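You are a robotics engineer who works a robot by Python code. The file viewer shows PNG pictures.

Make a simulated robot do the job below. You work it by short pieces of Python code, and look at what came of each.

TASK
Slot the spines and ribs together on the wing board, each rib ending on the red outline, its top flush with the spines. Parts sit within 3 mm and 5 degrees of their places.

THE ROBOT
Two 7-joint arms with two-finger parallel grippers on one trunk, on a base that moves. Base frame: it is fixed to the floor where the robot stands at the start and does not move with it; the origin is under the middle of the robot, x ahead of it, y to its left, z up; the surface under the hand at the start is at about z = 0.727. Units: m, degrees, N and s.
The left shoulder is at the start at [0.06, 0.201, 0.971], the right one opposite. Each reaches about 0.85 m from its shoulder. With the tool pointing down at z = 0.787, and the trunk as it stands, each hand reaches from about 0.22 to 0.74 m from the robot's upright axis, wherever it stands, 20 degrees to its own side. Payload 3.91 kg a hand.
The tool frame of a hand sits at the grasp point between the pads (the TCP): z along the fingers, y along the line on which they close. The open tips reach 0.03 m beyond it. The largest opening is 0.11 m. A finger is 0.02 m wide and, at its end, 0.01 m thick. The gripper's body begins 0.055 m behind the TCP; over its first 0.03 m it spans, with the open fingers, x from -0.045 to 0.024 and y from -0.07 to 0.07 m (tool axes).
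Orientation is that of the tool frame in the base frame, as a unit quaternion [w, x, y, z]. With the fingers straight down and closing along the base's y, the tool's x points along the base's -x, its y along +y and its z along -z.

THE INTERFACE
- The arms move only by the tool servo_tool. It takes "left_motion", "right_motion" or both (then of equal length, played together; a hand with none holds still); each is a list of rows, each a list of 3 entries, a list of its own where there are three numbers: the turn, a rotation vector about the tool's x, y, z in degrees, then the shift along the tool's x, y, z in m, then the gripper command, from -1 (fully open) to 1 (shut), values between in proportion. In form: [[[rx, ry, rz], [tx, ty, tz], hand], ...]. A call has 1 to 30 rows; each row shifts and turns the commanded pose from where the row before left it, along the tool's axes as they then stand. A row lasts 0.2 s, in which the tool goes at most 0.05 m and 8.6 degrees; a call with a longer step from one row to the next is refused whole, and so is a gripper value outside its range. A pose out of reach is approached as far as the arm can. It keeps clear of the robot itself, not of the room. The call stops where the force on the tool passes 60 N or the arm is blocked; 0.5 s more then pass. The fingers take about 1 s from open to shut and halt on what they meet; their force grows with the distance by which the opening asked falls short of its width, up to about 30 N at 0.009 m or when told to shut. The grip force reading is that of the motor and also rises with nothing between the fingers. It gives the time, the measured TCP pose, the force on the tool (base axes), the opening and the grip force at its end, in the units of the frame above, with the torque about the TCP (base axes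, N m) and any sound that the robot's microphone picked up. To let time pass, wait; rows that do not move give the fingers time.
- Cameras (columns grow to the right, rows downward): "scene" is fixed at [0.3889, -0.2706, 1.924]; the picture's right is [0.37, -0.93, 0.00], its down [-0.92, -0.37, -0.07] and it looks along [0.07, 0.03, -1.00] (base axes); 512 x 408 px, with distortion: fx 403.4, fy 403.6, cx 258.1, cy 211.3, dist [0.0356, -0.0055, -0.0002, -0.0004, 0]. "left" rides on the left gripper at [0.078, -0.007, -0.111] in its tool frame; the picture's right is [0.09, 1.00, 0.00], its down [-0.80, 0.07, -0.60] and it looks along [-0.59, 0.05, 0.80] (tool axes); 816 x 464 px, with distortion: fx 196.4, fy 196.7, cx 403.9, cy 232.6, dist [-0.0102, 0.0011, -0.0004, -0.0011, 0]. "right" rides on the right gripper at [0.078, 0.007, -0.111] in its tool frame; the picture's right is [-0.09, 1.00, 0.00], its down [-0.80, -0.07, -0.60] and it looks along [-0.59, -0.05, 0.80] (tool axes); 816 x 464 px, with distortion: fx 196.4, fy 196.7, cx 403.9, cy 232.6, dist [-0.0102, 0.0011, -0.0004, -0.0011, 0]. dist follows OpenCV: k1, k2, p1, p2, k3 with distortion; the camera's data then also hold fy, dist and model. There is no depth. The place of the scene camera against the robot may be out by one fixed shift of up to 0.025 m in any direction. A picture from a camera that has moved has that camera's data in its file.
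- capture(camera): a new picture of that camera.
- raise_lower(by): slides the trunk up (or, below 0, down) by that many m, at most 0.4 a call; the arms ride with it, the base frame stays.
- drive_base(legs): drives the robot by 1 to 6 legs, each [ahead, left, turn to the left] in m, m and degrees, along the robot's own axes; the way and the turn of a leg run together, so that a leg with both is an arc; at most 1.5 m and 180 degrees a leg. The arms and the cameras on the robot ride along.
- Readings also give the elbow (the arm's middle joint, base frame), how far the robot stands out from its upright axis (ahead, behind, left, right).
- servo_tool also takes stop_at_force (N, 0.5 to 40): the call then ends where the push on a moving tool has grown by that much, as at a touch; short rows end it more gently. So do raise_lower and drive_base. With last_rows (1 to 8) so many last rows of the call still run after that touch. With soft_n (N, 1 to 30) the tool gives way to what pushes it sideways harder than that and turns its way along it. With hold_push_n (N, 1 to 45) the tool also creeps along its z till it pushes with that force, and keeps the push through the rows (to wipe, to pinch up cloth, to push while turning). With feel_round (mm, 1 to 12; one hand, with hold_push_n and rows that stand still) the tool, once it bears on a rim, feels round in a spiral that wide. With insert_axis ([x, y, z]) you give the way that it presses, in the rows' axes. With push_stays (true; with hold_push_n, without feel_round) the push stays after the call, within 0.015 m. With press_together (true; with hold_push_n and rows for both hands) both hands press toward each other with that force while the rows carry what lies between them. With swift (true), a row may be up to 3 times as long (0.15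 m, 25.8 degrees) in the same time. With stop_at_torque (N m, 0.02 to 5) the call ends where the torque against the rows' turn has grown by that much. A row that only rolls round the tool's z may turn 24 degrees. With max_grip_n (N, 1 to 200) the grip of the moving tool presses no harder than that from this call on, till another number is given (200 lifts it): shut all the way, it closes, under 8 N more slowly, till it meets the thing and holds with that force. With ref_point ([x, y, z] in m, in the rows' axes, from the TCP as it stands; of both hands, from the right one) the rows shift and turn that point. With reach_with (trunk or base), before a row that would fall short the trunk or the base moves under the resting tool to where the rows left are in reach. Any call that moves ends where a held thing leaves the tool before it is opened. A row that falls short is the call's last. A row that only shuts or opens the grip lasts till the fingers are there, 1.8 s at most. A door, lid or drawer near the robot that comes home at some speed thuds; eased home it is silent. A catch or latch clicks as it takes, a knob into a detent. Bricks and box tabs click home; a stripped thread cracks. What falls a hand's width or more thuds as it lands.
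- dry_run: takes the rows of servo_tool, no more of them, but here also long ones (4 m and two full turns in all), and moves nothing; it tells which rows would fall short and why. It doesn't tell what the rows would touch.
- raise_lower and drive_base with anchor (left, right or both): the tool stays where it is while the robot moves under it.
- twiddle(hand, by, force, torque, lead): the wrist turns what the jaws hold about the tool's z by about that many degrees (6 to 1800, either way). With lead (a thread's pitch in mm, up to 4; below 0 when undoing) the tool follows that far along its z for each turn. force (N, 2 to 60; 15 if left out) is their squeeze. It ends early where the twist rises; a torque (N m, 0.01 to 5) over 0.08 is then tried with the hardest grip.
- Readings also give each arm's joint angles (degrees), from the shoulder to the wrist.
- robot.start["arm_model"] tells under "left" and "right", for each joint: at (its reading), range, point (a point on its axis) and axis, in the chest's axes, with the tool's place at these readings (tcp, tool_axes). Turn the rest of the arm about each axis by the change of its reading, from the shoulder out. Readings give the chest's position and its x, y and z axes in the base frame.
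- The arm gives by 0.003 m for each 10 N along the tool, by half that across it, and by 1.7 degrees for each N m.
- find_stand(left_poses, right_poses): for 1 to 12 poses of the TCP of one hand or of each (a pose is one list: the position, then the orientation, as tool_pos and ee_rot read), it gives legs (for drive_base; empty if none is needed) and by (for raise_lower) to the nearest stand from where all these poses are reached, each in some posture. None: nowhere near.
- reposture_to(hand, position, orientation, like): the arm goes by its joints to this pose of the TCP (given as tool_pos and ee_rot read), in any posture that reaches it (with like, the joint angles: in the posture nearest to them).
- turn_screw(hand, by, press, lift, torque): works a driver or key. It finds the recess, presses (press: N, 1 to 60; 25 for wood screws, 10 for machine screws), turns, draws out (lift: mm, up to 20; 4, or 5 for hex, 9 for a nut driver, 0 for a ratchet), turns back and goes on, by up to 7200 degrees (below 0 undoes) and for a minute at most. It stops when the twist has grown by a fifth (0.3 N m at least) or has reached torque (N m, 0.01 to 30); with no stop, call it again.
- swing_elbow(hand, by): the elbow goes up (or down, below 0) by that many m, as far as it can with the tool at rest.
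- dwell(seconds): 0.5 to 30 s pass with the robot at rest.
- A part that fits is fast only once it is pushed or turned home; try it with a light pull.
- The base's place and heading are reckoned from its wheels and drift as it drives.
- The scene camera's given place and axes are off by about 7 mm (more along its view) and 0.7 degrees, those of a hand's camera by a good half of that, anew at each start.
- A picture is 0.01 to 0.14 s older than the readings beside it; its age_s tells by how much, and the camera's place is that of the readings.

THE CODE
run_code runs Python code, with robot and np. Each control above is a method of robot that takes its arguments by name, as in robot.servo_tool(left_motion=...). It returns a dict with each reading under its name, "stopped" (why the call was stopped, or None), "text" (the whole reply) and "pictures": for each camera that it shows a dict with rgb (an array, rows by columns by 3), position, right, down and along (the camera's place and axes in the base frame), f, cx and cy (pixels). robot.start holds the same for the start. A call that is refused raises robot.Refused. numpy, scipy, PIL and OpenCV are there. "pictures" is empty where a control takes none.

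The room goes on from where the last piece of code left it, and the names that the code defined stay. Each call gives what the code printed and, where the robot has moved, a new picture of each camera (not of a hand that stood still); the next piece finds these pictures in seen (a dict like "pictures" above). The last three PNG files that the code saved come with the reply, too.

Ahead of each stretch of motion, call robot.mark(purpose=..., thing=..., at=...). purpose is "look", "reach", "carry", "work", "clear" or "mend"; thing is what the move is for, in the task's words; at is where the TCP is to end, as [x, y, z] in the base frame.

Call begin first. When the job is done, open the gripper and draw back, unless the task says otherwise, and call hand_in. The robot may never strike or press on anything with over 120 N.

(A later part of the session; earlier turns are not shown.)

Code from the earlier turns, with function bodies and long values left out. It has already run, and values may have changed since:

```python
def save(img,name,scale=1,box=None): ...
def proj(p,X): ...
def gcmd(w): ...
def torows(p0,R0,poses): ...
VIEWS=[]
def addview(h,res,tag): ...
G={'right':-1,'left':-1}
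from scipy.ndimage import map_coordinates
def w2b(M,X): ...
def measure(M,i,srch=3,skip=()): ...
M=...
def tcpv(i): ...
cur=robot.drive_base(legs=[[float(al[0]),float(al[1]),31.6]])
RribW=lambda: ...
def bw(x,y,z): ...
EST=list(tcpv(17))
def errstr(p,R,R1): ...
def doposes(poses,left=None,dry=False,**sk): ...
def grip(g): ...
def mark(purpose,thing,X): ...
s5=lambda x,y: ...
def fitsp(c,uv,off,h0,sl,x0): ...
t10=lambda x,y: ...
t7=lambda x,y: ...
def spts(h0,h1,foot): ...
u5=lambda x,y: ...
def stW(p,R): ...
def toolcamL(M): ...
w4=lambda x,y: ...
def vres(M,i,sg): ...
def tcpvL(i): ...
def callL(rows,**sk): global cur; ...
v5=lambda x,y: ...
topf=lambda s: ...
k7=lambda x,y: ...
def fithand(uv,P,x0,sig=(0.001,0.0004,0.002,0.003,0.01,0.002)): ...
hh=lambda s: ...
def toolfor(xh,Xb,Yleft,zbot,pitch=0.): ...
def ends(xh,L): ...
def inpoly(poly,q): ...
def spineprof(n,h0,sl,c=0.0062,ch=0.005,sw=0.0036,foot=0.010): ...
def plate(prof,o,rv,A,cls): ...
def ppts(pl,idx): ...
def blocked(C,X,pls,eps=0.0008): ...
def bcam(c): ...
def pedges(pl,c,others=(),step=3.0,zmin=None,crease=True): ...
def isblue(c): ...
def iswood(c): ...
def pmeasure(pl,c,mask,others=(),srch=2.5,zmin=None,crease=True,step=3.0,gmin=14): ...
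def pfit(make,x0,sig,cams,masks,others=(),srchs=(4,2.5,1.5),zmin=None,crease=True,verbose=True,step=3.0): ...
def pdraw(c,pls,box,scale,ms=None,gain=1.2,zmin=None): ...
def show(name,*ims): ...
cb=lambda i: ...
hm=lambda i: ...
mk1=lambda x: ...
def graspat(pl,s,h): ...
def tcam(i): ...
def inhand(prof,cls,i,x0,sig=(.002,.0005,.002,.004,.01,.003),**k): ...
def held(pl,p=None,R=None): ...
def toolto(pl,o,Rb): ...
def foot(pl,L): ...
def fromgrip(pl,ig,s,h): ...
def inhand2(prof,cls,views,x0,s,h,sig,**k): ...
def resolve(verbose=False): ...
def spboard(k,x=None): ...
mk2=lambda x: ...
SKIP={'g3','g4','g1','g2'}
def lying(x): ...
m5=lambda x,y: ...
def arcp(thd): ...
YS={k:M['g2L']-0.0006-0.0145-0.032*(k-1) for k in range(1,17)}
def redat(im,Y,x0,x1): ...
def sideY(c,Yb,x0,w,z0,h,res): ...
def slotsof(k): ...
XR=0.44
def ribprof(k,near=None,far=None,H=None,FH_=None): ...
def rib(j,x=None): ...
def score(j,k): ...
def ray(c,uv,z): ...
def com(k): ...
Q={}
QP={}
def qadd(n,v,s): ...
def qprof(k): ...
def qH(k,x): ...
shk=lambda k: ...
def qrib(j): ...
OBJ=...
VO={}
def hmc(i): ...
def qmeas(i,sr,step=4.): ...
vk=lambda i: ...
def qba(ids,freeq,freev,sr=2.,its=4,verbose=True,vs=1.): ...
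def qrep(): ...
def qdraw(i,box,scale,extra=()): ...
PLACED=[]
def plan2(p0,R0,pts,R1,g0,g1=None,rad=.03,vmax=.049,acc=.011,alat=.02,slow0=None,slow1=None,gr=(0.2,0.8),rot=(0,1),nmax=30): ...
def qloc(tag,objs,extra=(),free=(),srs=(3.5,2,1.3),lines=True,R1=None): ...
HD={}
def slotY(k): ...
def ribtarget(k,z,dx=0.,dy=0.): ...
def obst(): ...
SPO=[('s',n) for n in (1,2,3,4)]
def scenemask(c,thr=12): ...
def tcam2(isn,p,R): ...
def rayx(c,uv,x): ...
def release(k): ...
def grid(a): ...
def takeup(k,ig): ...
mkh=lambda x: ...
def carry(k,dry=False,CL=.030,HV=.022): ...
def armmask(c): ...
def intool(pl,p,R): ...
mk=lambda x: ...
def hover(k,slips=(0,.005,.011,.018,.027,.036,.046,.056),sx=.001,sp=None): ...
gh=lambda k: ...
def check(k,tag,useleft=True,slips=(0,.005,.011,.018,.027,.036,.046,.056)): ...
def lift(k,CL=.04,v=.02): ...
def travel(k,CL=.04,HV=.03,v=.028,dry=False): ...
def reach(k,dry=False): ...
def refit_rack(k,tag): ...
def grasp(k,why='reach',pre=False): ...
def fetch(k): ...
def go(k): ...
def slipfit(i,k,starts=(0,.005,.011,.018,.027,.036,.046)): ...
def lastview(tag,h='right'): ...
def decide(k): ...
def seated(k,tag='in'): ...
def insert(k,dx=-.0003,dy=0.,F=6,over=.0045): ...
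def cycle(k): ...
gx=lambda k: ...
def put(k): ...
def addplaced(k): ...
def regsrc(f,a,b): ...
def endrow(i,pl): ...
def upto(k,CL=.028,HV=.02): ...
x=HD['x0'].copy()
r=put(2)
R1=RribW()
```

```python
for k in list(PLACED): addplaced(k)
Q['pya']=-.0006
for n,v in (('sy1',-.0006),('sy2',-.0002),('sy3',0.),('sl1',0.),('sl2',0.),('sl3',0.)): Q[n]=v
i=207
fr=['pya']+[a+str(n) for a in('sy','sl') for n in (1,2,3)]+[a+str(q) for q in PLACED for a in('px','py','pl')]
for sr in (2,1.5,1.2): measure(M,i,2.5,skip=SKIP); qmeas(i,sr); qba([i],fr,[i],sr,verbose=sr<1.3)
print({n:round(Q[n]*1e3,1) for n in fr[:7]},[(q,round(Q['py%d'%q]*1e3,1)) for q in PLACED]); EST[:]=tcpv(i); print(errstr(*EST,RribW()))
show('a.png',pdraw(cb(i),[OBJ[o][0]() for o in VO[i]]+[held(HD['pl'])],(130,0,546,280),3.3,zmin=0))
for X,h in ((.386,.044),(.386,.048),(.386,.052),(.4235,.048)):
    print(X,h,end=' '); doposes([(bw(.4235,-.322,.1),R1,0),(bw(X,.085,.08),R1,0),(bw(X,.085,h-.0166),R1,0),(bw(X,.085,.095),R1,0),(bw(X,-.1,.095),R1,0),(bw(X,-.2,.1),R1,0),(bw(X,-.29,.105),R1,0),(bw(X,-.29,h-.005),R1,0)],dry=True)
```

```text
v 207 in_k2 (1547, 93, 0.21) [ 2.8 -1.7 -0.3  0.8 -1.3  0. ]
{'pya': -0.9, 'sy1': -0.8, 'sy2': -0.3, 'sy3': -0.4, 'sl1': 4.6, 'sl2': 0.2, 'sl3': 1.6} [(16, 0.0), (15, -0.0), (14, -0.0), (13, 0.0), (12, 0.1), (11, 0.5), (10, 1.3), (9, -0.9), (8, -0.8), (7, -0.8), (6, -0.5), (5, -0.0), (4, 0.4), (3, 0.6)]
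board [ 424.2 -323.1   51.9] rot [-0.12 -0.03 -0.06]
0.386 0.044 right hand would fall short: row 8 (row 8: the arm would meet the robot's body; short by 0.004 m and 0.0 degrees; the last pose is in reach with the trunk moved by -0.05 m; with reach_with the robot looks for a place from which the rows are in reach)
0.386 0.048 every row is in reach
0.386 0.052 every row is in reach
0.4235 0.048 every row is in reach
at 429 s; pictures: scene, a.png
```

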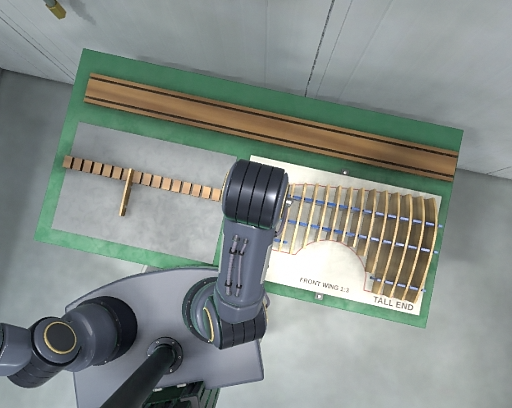

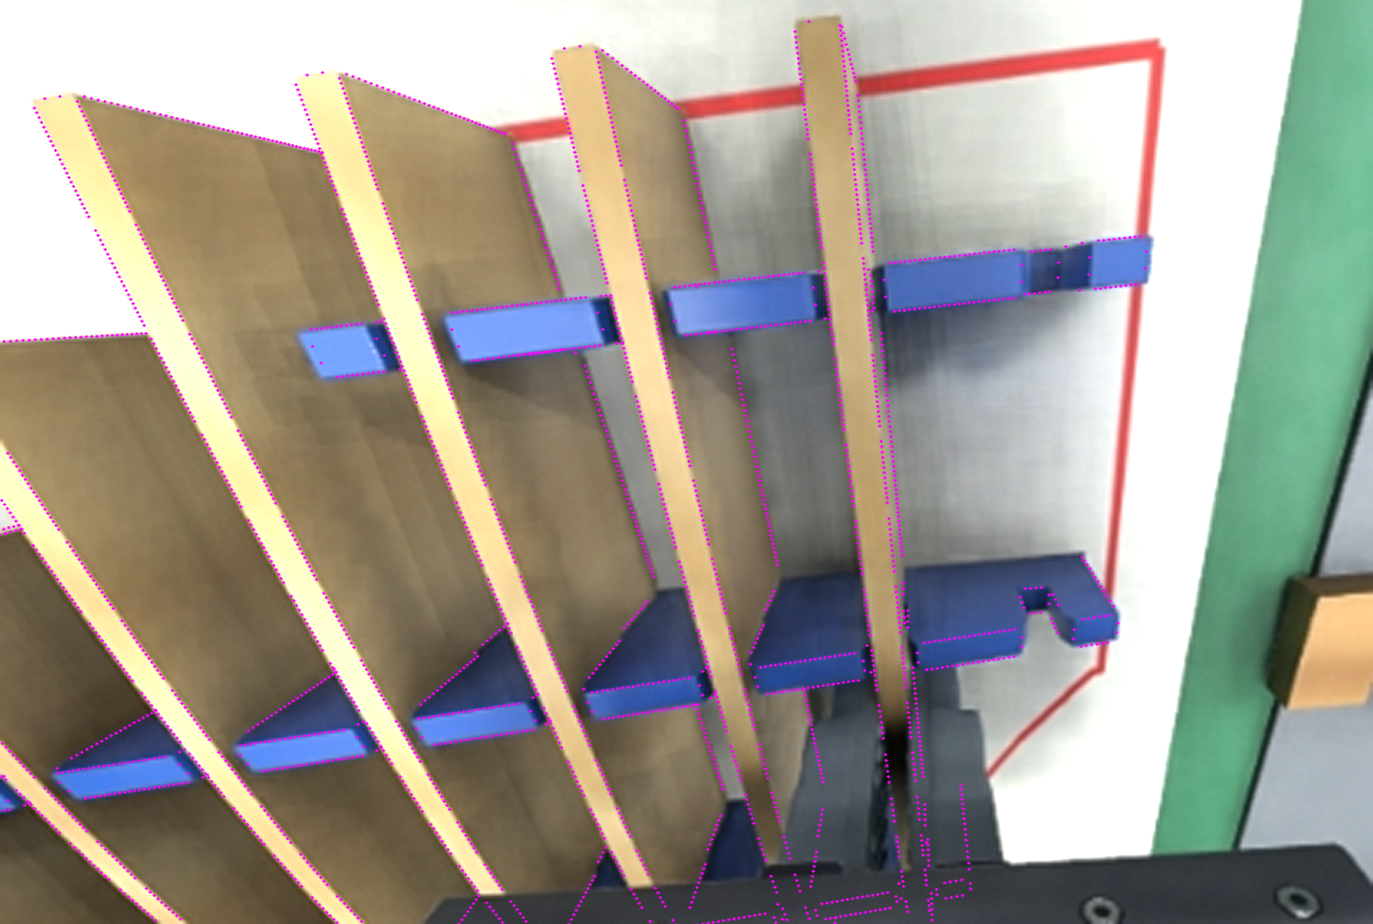

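```python
gx=lambda k:float(np.clip(com(k)[0],.4235,.453)) if k>1 else .386
gh=lambda k:max(qH(k,gx(k))-.032,.0515) if k>1 else .0505
release(2); reach(1); i,il,pl=grasp(1)
print('end',endrow(i,HD['pl']))
lift(1,CL=.062-.0088)
if not cur['stopped']:
    i=qloc('lift_r1',SPO+[('p',q) for q in PLACED],extra=lambda:[held(HD['pl'])],srs=(3,2,1.3))
    print('end',endrow(i,HD['pl']),held(HD['pl'])['o']); a=slipfit(i,1,(0,)); print(((a[1]-HD['x0'])*1e3).round(1))
    show('b.png',pdraw(tcam(HD['ig']),[HD['pl']],(350,0,440,270),4),pdraw(tcam(i),[HD['pl']],(350,0,440,270),4))
```

```text
t 429.3 rows 1 F [-0.3  0.1 -0.7] T [-0.01  0.    0.  ] w 0.0133 gf 0.0 j [ -1  40 -34 132  34   5 -35] chest 1.0477
t 432.9 rows 15 F [ 0.2 -0.1  0.3] T [ 0.    0.   -0.03] w 0.0169 gf 0.1 j [-64  77 -43  91  43  44  30] chest 1.0484
  v 208 hover_r1 (158, 98, 0.24) [-2.3  0.8  2.6  1.1  0.4 -1.3]
    board [386.2  86.9  66.3] rot [ 0.14  0.15 -0.25] vs reckoned [0.2 1.6 1.1] sd [0.5 1.2 0.6 0.2 0.3 0.5]
   rib top off by -0.2 mm 46
t 434.8 rows 5 F [ 0.3  0.9 -0.3] T [-0.   -0.01 -0.05] w 0.0051 gf 29.7 j [-62  80 -40  90  44  40  29] chest 1.0484
  v 209 grip_r1 (121, 80, 0.4) [-2.8  1.6  1.4 -1.2 -0.6 -1.1]
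    board [386.6  83.2  32.7] rot [0.01 0.08 0.37] vs reckoned [ 0.7 -2.2 -1.2] sd [0.6 1.2 0.9 0.5 0.4 0.5]
   rib in rack, off by [  0.8   0.6  -0.4 -12.1   0.5   7.2] sdx 0.2 [1, 39]
   in hand [ 0.7  2.2 20.1  0.8 -1.4  6.9]
end (array([-0.4, -0.3, -0.2]), array([391.3, 107. ]))
t 436.6 rows 7 F [-0.  -0.6 -0.4] T [-0.01  0.02 -0.02] w 0.0049 gf 30.3 j [-68  72 -47  92  41  49  31] chest 1.0487
  v 211 lift_r1 (465, 115, 0.33) [-0.2  4.8  0.6 -1.1 -0.6 -1.3]
    board [384.9  85.1 112.8] rot [0.08 0.26 0.51] vs reckoned [-1.7  2.   1.5] sd [0.6 0.8 0.6 0.3 0.3 0.4]
end (array([-0.4, -0. ,  0.1]), array([391.3, 107. ])) [0.438  0.0854 0.0633]
[-0.  -0.2  4.2  1.6 -0.  -0.5]
at 437 s; pictures: scene, right, b.png
```

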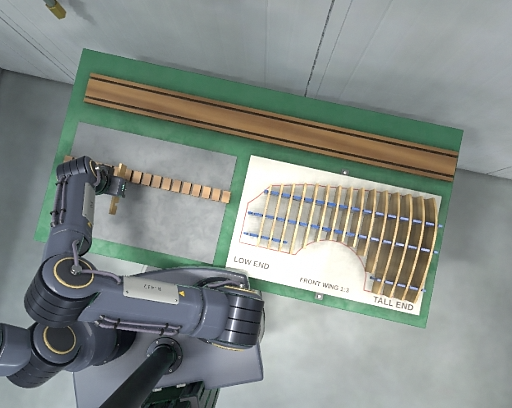

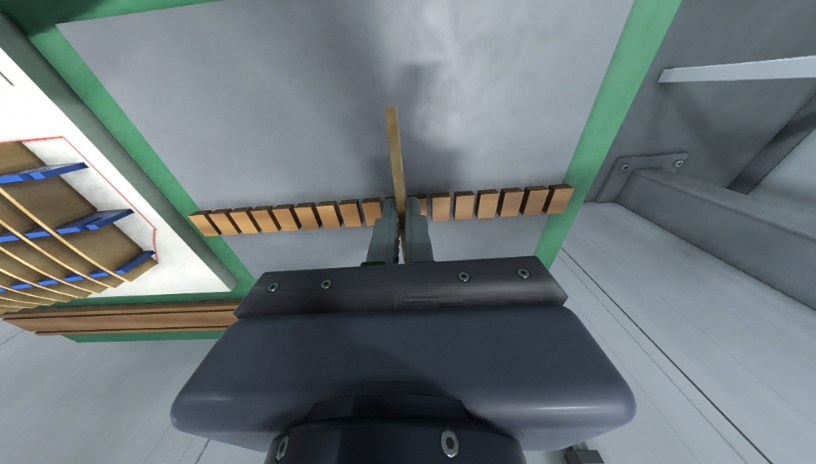

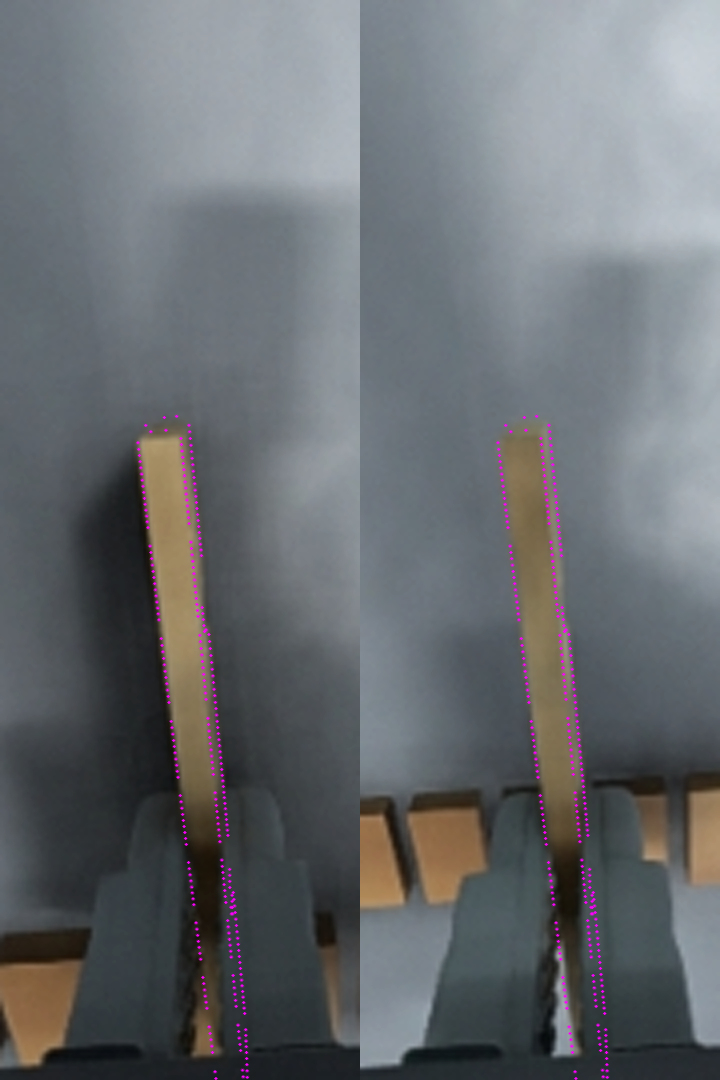

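```python
HD['x0']=HD['x0']+[-.0006,0,.0008,0,0,0]; HD['pl']=mkh(HD['x0'])
travel(1,.028,.02)
if not cur['stopped']:
    fr=['pya']+[a+str(n) for a in('sy','sl') for n in (1,2,3)]+[a+str(q) for q in PLACED for a in('px','py','pl')]
    i=qloc('hover_k1',SPO+[('p',q) for q in PLACED],extra=lambda:[held(HD['pl'])],free=fr,srs=(3,2,1.5,1.2))
    print({n:round(Q[n]*1e3,1) for n in fr[:7]}); q=held(HD['pl'])
    print('end',endrow(i,HD['pl']),[((q['o']+q['R']@[x_-XR,0,0])*1e3).round(1).tolist() for x_,_ in slotY(1)],slotY(1))
    show('a.png',pdraw(cb(i),[OBJ[o][0]() for o in VO[i]]+[q],(200,0,516,280),4,zmin=0))
    show('b.png',pdraw(tcam(211),[HD['pl']],(350,60,440,270),4),pdraw(tcam(i),[HD['pl']],(350,60,440,270),4))
```

```text
rows 18 v 0.028 least clearance 18.5 mm
t 440.7 rows 18 F [ 0.3  0.1 -1.4] T [ 0.   -0.03 -0.01] w 0.0049 gf 29.5 j [-28  34 -52 141  32  12 -25] chest 1.0505
  v 212 hover_k1 (1431, 63, 0.23) [ 1.2 -0.8 -0.8 -0.2 -0.9 -0.2]
    board [ 386.1 -291.5  109.1] rot [-0.25 -0.02 -0.37] vs reckoned [-0.1 -0.9  0.2] sd [0.6 0.6 0.3 0.2 0.2 0.2]
{'pya': -0.9, 'sy1': -0.1, 'sy2': 0.1, 'sy3': -0.5, 'sl1': -3.5, 'sl2': -4.3, 'sl3': 2.0}
end (array([0.2, 0.4, 0.4]), array([391.5, 108.2])) [[344.9, -291.7, 58.9], [404.9, -292.1, 59.0]] [(np.float64(0.34487370753066643), np.float64(-0.2910560763207106)), (np.float64(0.40490433706236345), np.float64(-0.2904229797709781))]
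at 441 s; pictures: scene, right, a.png, b.png
```

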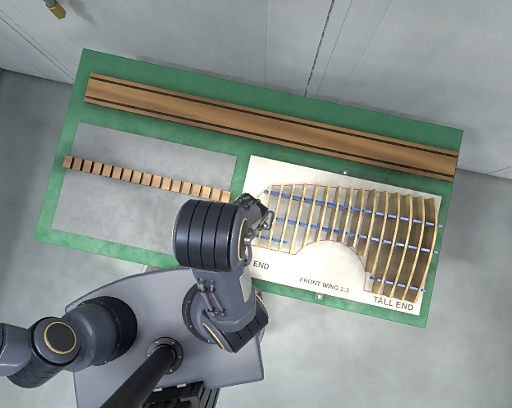

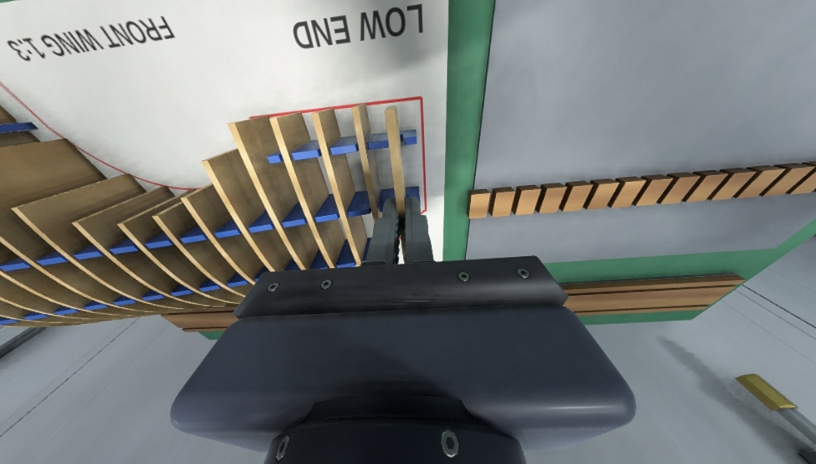

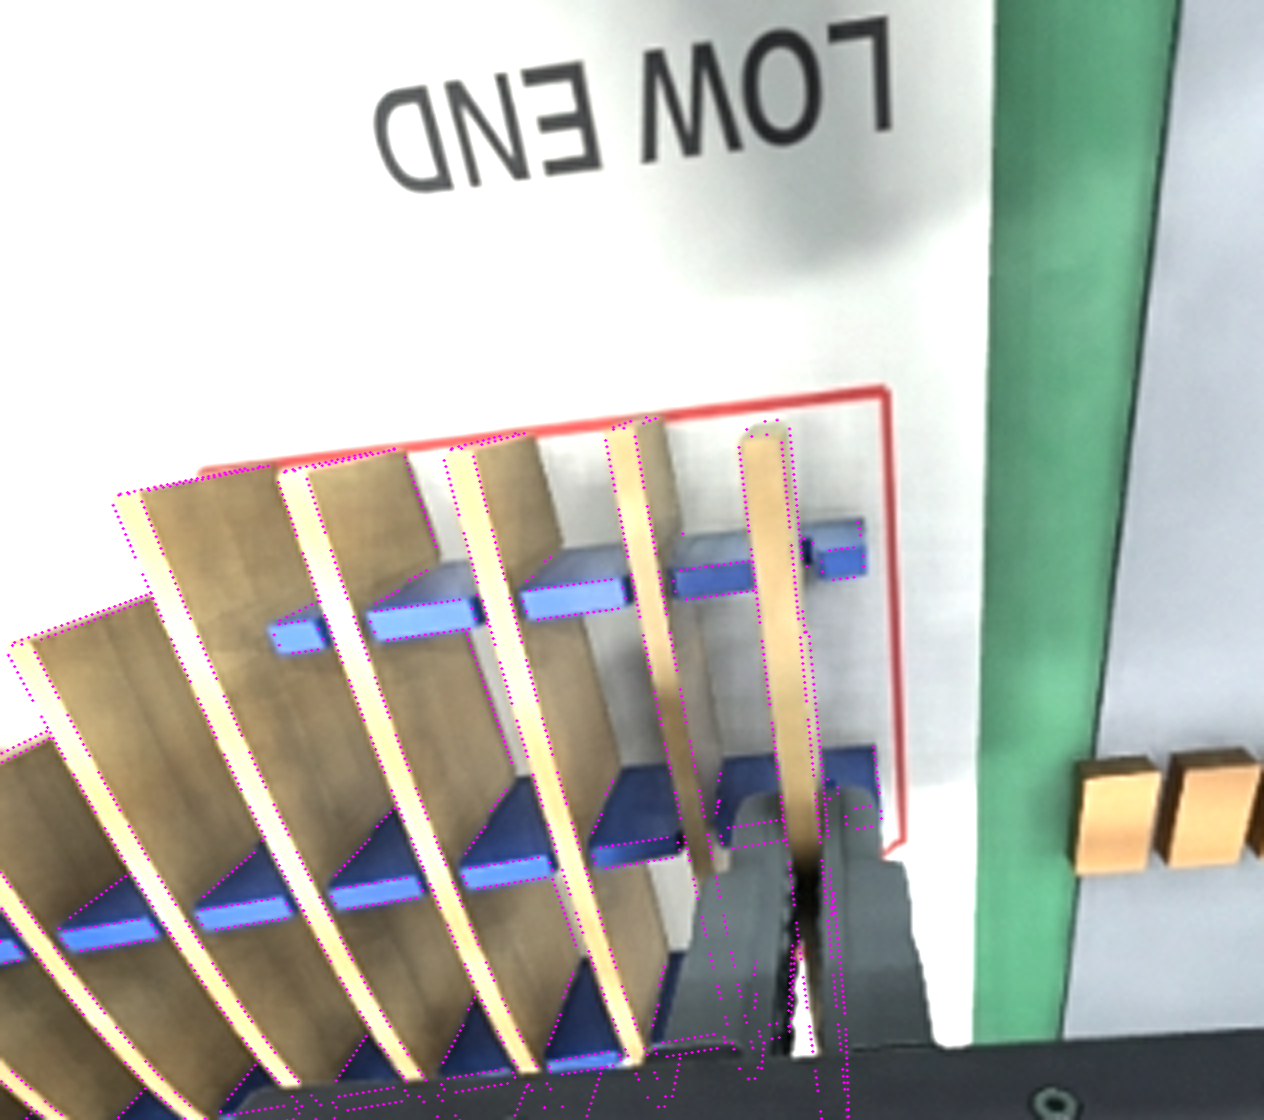

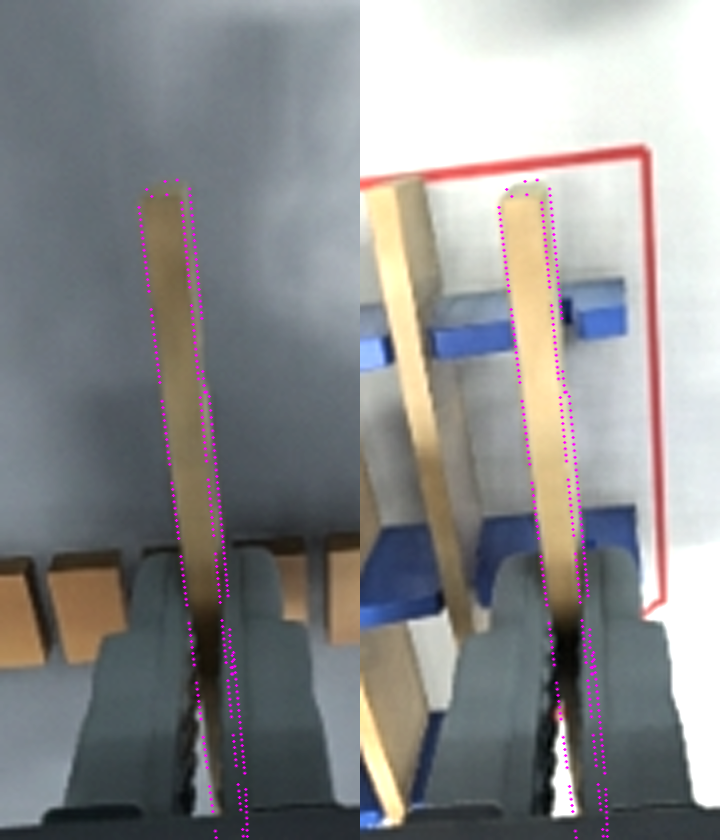

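```python
regsrc(seated,"free=fr)","free=fr,srs=(2.5,1.8,1.3))")
insert(1,dx=0.,dy=.0001,over=.0045); i=seated(1)
print('slide %.1f'%((w2b(M,EST[0])[2]-.0505)*1e3))
```

```text
t 444.2 rows 8 F [ 1.1 -1.5  2.2] T [-0.01 -0.03 -0.06] w 0.0049 gf 30.1 j [ -2  41 -26 138  41  -3 -36] chest 1.0502
    ["stopped in row 8 (right hand): the force on the tool changed by as much as was asked; the commanded pose now lies on the row's line, as far along as t"]
  v 213 in_k1 (1312, 67, 0.21) [ 0.7  1.5 -0.2 -0.6 -0.6 -0.9]
    board [ 386.1 -289.6   51.5] rot [0.13 0.19 0.19] vs reckoned [0.  0.7 5.9] sd [0.6 0.6 0.3 0.1 0.1 0.1]
   rib foot [[344.8, -290.0, 1.5], [404.8, -289.8, 1.4]] {'pya': -0.8, 'sy1': 0.1, 'sy2': 0.7, 'sy3': -0.4, 'sl1': -0.1, 'sl2': -1.2, 'sl3': 10.2}
slide 1.0
at 444 s; pictures: scene, right, a.png
```

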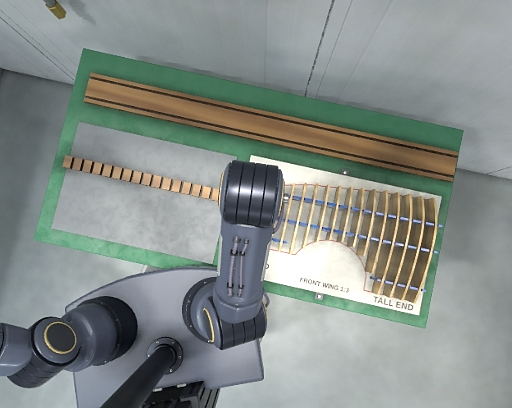

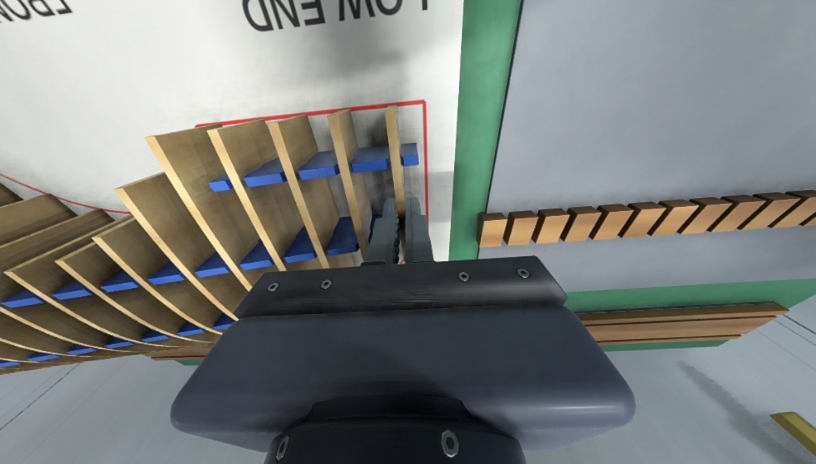

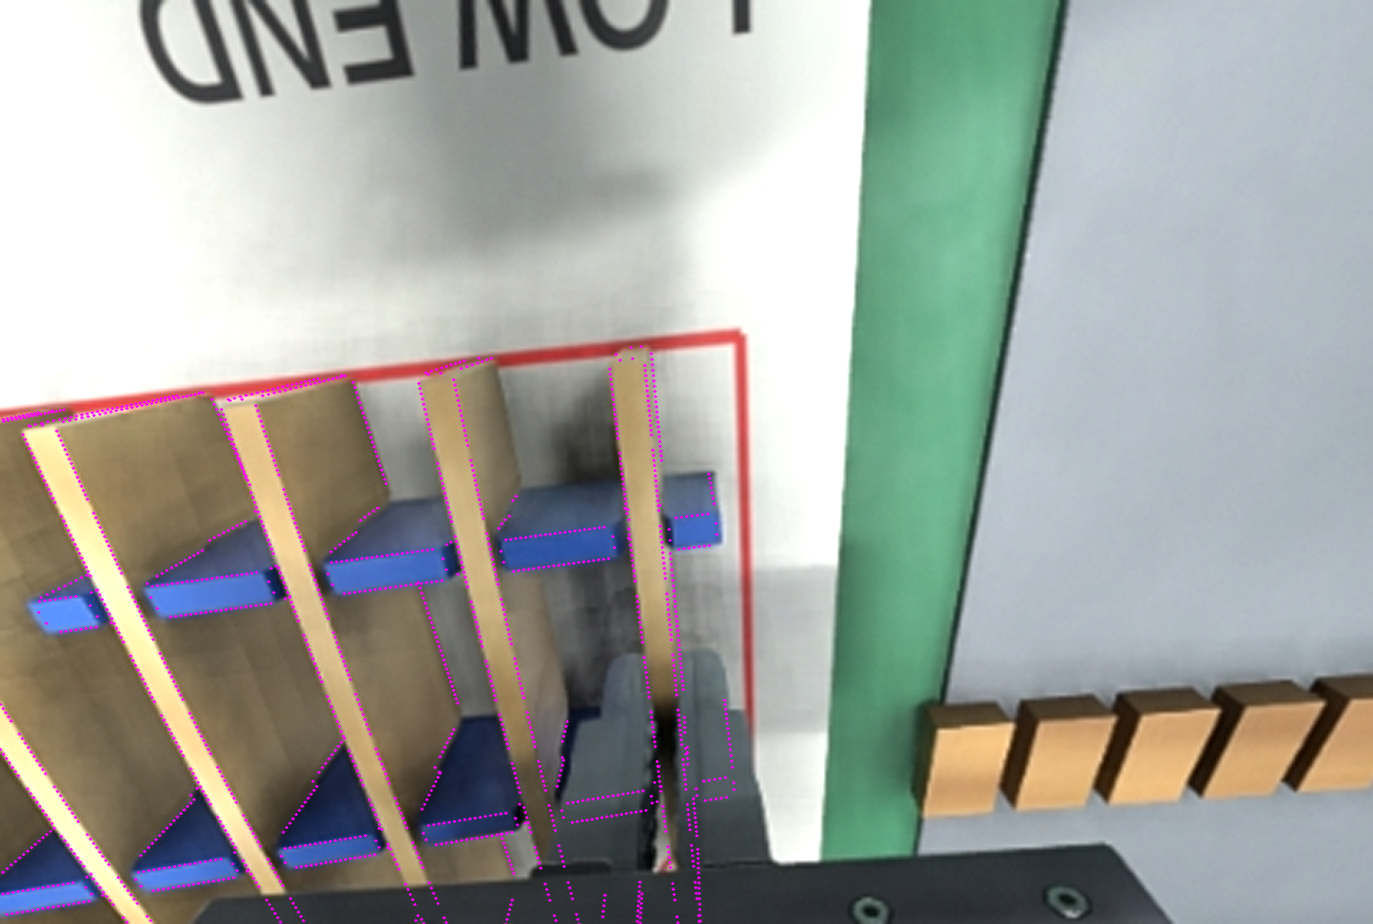

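```python
p0=w2b(M,EST[0]); tgt=bw(.44,-.14,.21)
mark('clear','rib 1',tgt); grip(gcmd(.013)); addplaced(1)
ps=plan2(EST[0],EST[1],[bw(p0[0],p0[1],.125),tgt],RribW(),G['right'],-1.,rad=.04,vmax=.035,slow0=(.012,.012),gr=(.35,1))
tx=robot.dry_run(right_motion=torows(EST[0],EST[1],ps))['text']; assert tx.startswith('every row'),tx
doposes(ps)
fr=['pya']+[a+str(n) for a in('sy','sl') for n in (1,2,3,4)]+[a+str(q) for q in PLACED for a in('px','py','pl')]
iF=qloc('final',SPO+[('p',q) for q in PLACED],free=fr,srs=(3,2,1.5,1.2))
addview('scene',cur,'final'); VIEWS[-1]['stand']=0; iS=len(VIEWS)-1
save(VIEWS[iS]['pic']['rgb'],'s.png',6,(230,150,460,330)); save(VIEWS[iF]['pic']['rgb'],'a.png',4,(0,0,380,290))
```

```text
t 444.9 rows 1 F [-0.  -0.1  0. ] T [-0.02 -0.01  0.04] w 0.0128 gf 0.0 j [ -3  41 -26 138  42  -3 -36] chest 1.0503
t 448.2 rows 11 F [-0.3 -0.4 -0.6] T [ 0.02  0.03 -0.01] w 0.1101 gf 0.0 j [-67  48 -72 118  33  49   2] chest 1.0507
  v 214 final (1412, 87, 0.17) [ 1.   1.7  0.8  0.1  0.6 -1.2]
    board [ 440.1 -139.8  210.5] rot [-0.25 -0.09 -0.03] vs reckoned [0.1 0.2 0.5] sd [0.7 0.6 0.4 0.1 0.3 0.3]
at 448 s; pictures: scene, right, s.png, a.png
```

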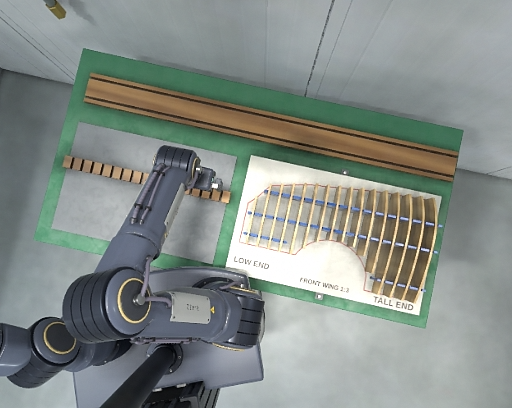

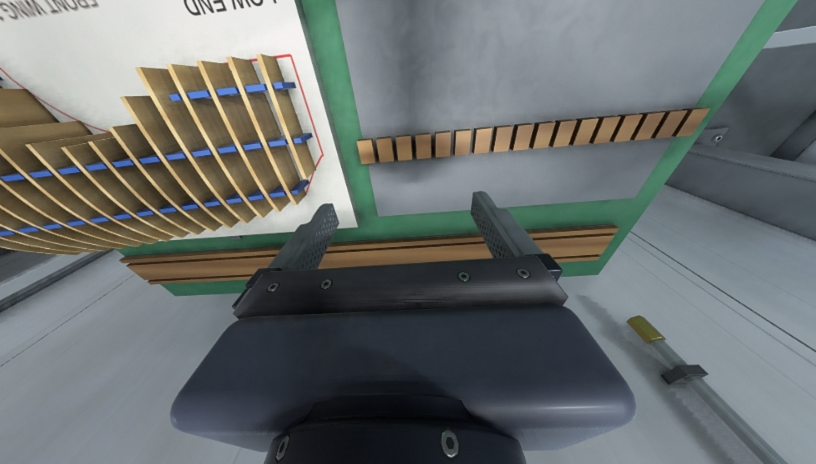

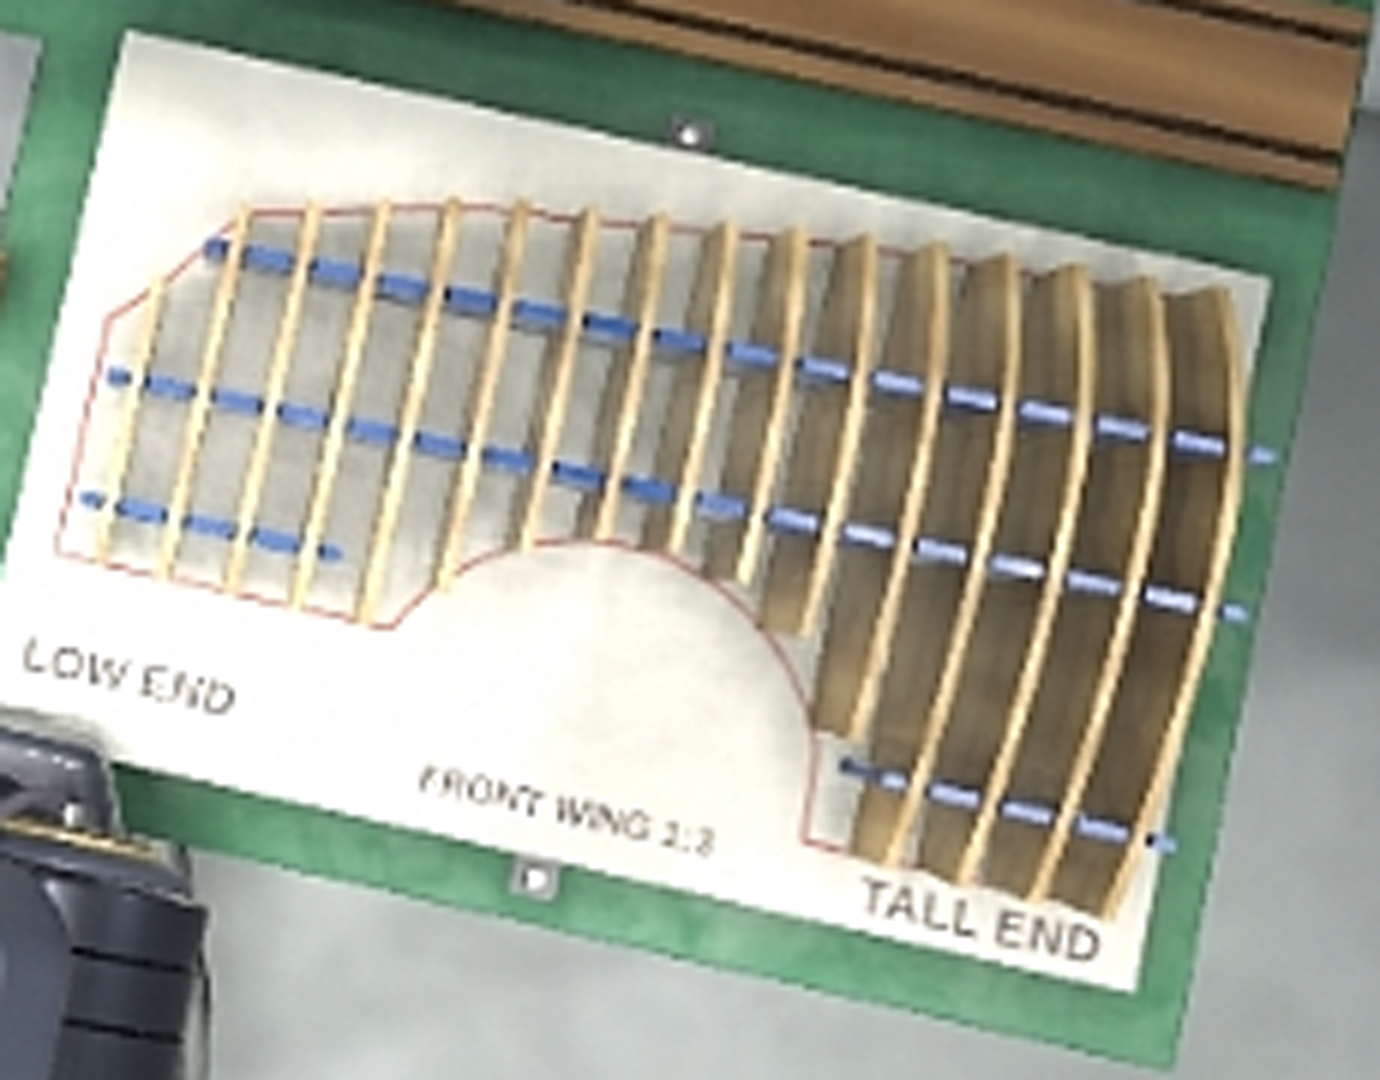

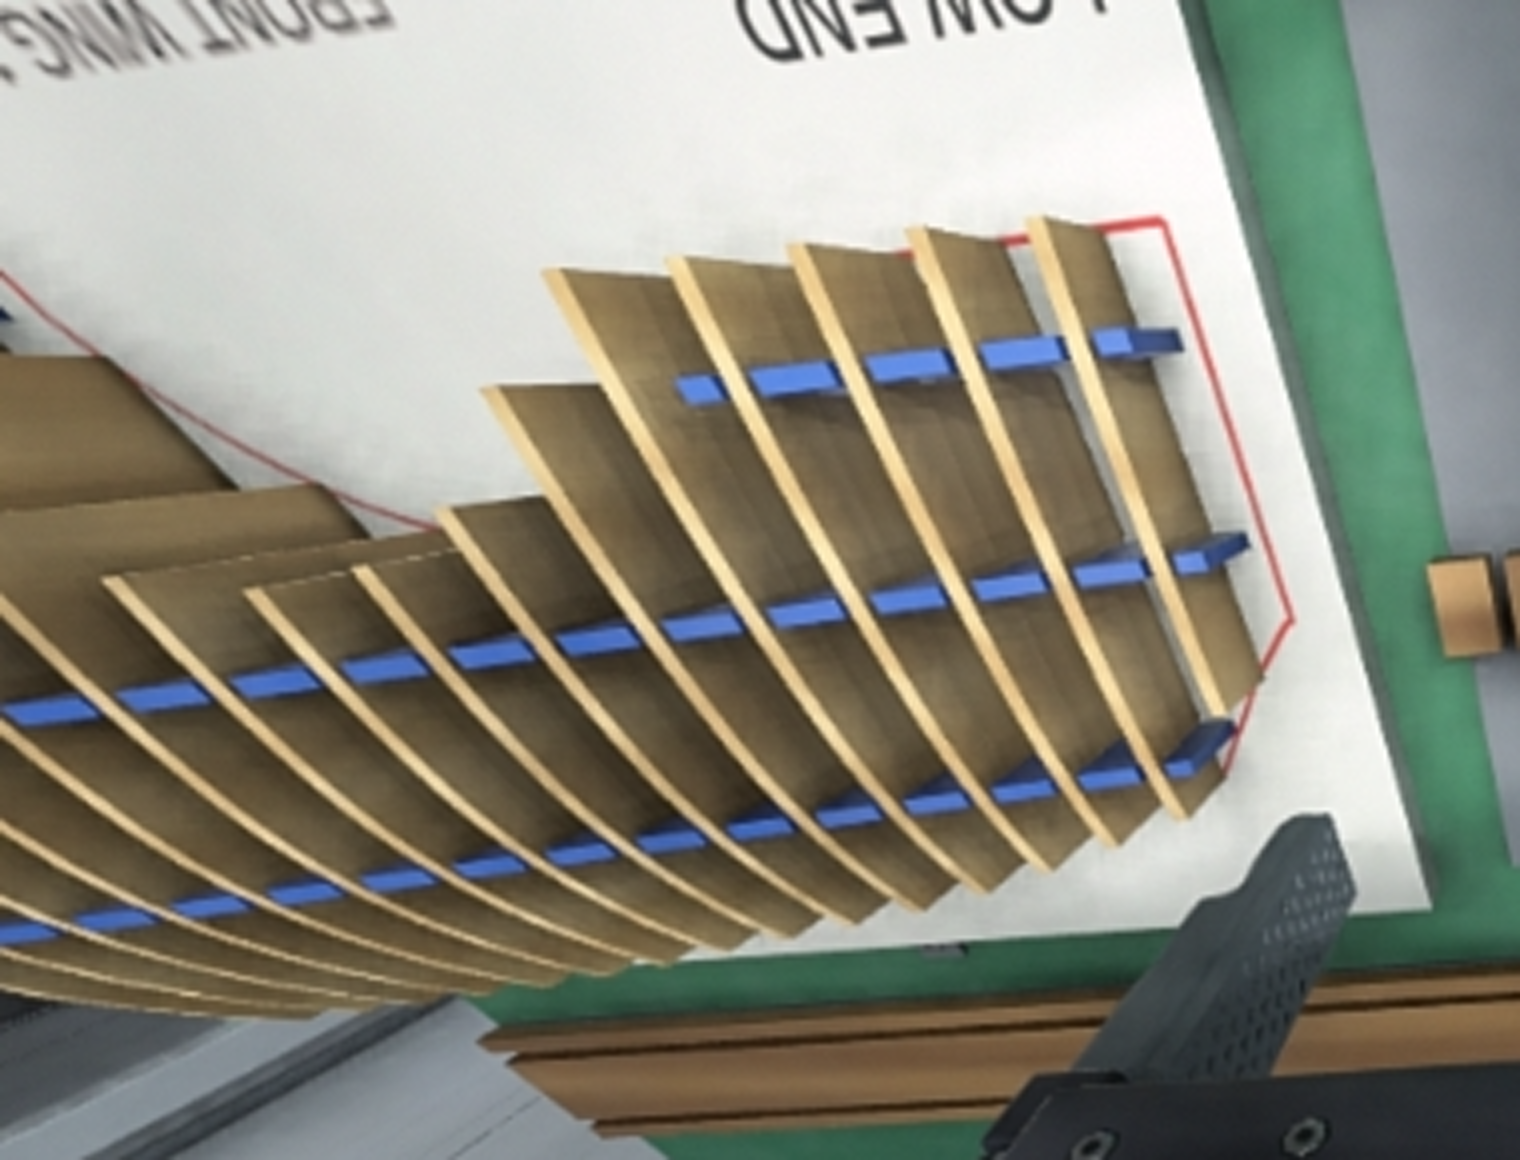

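```python
for q in PLACED:
    for a,s_ in (('px',.002),('py',.002),('pz',.003),('pl',.03),('pp',.02),('pw',.02)): QP[a+str(q)]=(0.,s_)
QP['pya']=(0.,1e-6); 
for q in PLACED: Q['py%d'%q]+=Q['pya']
Q['pya']=0.
for n in (1,2,3,4):
    for a,s_ in (('sx',.001),('sy',.002),('sz',.003),('sl',.03),('sp',.01)): QP[a+str(n)]=(0.,s_)
ids=[lastview('hover_k%d'%k) for k in (12,11,10,8,6,4,3,2,1)]+[iF]
fr=[a+str(n) for a in('sx','sy','sz','sl','sp') for n in (1,2,3,4)]+[a+str(q) for q in PLACED for a in('px','py','pz','pl','pp','pw')]
for sr in (2,1.5,1.2):
    for i in ids: qmeas(i,sr)
    sd=qba(ids,fr,ids,sr,verbose=sr<1.3)
for q in sorted(PLACED): print('rib',q,'dx dy dz mm',[round(Q[a+str(q)]*1e3,1) for a in('px','py','pz')],'sdz %.1f'%(sd['pz%d'%q]*1e3),'deg',[round(float(np.degrees(Q[a+str(q)])),1) for a in('pl','pp','pw')])
for n in (1,2,3,4): print('spine',n,[round(Q[a+str(n)]*1e3,1) for a in('sx','sy','sz')],'deg',[round(float(np.degrees(Q[a+str(n)])),1) for a in('sl','sp')])
def sptop(n,y):
    pl=OBJ[('s',n)][0](); P=pl['prof']; X=np.stack([P[:,0],0*P[:,0],P[:,1]],1)@pl['R'].T+pl['o']
    m=np.abs(np.abs(X[:,1]-y)-.0055)<.002; m&=X[:,2]>X[m,2].max()-.003; return X[m,2].mean()
for q in sorted(PLACED):
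    pl=OBJ[('p',q)][0](); ns=[n for n,ok in((4,q>=13),(3,q<=4),(2,True),(1,q>=2)) if ok]
    print(q,[round(((pl['o']+pl['R']@[M['g%d'%n]-XR,0,qH(q,M['g%d'%n])])[2]-sptop(n,YS[q]))*1e3,1) for n in ns],end=' | ')
pls=[OBJ[o][0]() for o in VO[iF]]
show('a.png',pdraw(cb(iF),pls,(0,30,350,270),4.2,zmin=0)); show('s.png',pdraw(cb(iS),pls,(235,165,455,315),6.5,zmin=0,gain=1.0))
addview('scene',cur,'x'); show('b.png',VIEWS[0]['pic']['rgb'],VIEWS[-1]['pic']['rgb'])
```

```text
v 121 hover_k12 (1156, 178, 0.21) [-1.7  0.6  0.6 -0.8 -0.7  0.2]
  v 130 hover_k11 (1269, 129, 0.21) [ 0.3 -0.2  0.7  0.6 -1.7  0. ]
  v 139 hover_k10 (1355, 128, 0.28) [-0.5 -0.8  1.7 -1.1 -0.5 -1.2]
  v 157 hover_k8 (1576, 111, 0.18) [-0.8 -1.4  2.1 -0.1  0.9 -0.6]
  v 173 hover_k6 (1642, 133, 0.19) [-1.7 -0.3  0.9  0.4 -0.6 -1.2]
  v 189 hover_k4 (1617, 113, 0.33) [-0.1 -0.4 -1.2  0.2 -0.   0. ]
  v 197 hover_k3 (1641, 100, 0.26) [-2.3 -0.2  3.  -0.  -1.3 -0.5]
  v 205 hover_k2 (1668, 86, 0.23) [-3.   1.9  0.3  0.9 -0.3 -1. ]
  v 212 hover_k1 (1423, 63, 0.28) [-0.9 -2.8 -0.5  0.3 -1.6  0.1]
  v 214 final (1411, 87, 0.17) [-0.8  0.9  1.9  0.2  0.3 -1.7]
rib 1 dx dy dz mm [0.1, 0.6, 0.7] sdz 1.2 deg [-0.1, 0.2, 0.0]
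rib 2 dx dy dz mm [0.0, -0.8, -0.3] sdz 0.6 deg [-0.3, -0.5, 0.1]
rib 3 dx dy dz mm [-0.0, 0.2, 1.0] sdz 0.3 deg [0.1, 0.1, -0.2]
rib 4 dx dy dz mm [0.2, 0.2, 1.5] sdz 0.3 deg [-0.3, -0.1, -0.2]
rib 5 dx dy dz mm [-0.2, -0.9, 0.4] sdz 0.2 deg [-0.4, -0.2, -0.1]
rib 6 dx dy dz mm [-0.3, -1.4, 0.4] sdz 0.2 deg [-1.0, -0.3, -0.0]
rib 7 dx dy dz mm [0.2, -1.6, 0.3] sdz 0.2 deg [-0.9, -0.3, 0.2]
rib 8 dx dy dz mm [-0.6, -1.6, 0.2] sdz 0.1 deg [-0.8, -0.1, -0.1]
rib 9 dx dy dz mm [-0.7, -0.0, 0.7] sdz 0.1 deg [-0.1, 0.1, -0.3]
rib 10 dx dy dz mm [-0.3, -1.6, 0.5] sdz 0.1 deg [-0.8, -0.2, 0.3]
rib 11 dx dy dz mm [-0.7, -0.8, 0.4] sdz 0.1 deg [-0.3, -0.3, 0.1]
rib 12 dx dy dz mm [-0.7, -1.3, 0.5] sdz 0.1 deg [-0.5, -0.1, -0.0]
rib 13 dx dy dz mm [-0.8, -0.9, 0.2] sdz 0.1 deg [-0.3, -0.1, -0.2]
rib 14 dx dy dz mm [-1.0, -0.5, 0.4] sdz 0.1 deg [-0.2, -0.1, -0.1]
rib 15 dx dy dz mm [-1.1, -1.4, 0.6] sdz 0.1 deg [-0.6, -0.2, -0.0]
rib 16 dx dy dz mm [-1.5, -1.3, 0.1] sdz 0.1 deg [-0.4, 0.0, -0.2]
spine 1 [-0.0, -0.2, 0.4] deg [-0.4, 0.1]
spine 2 [0.1, -0.1, -0.3] deg [-0.5, 0.0]
spine 3 [-0.3, -0.0, 0.5] deg [0.0, 0.1]
spine 4 [-0.5, -0.7, 0.2] deg [-0.3, -0.6]
1 [np.float64(0.8), np.float64(0.4)] | 2 [np.float64(-1.4), np.float64(-1.2), np.float64(-0.6)] | 3 [np.float64(1.0), np.float64(0.5), np.float64(0.4)] | 4 [np.float64(1.4), np.float64(0.9), np.float64(1.0)] | 5 [np.float64(-0.3), np.float64(-0.0)] | 6 [np.float64(-0.2), np.float64(0.1)] | 7 [np.float64(-0.4), np.float64(-0.1)] | 8 [np.float64(-0.2), np.float64(-0.1)] | 9 [np.float64(0.4), np.float64(0.3)] | 10 [np.float64(-0.2), np.float64(0.1)] | 11 [np.float64(-0.1), np.float64(0.2)] | 12 [np.float64(-0.1), np.float64(0.1)] | 13 [np.float64(-0.0), np.float64(-0.2), np.float64(-0.0)] | 14 [np.float64(-0.3), np.float64(-0.1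), np.float64(0.1)] | 15 [np.float64(-1.1), np.float64(-0.1), np.float64(0.2)] | 16 [np.float64(-1.4), np.float64(-0.2), np.float64(-0.1)] |
at 448 s; pictures: a.png, s.png, b.png
```

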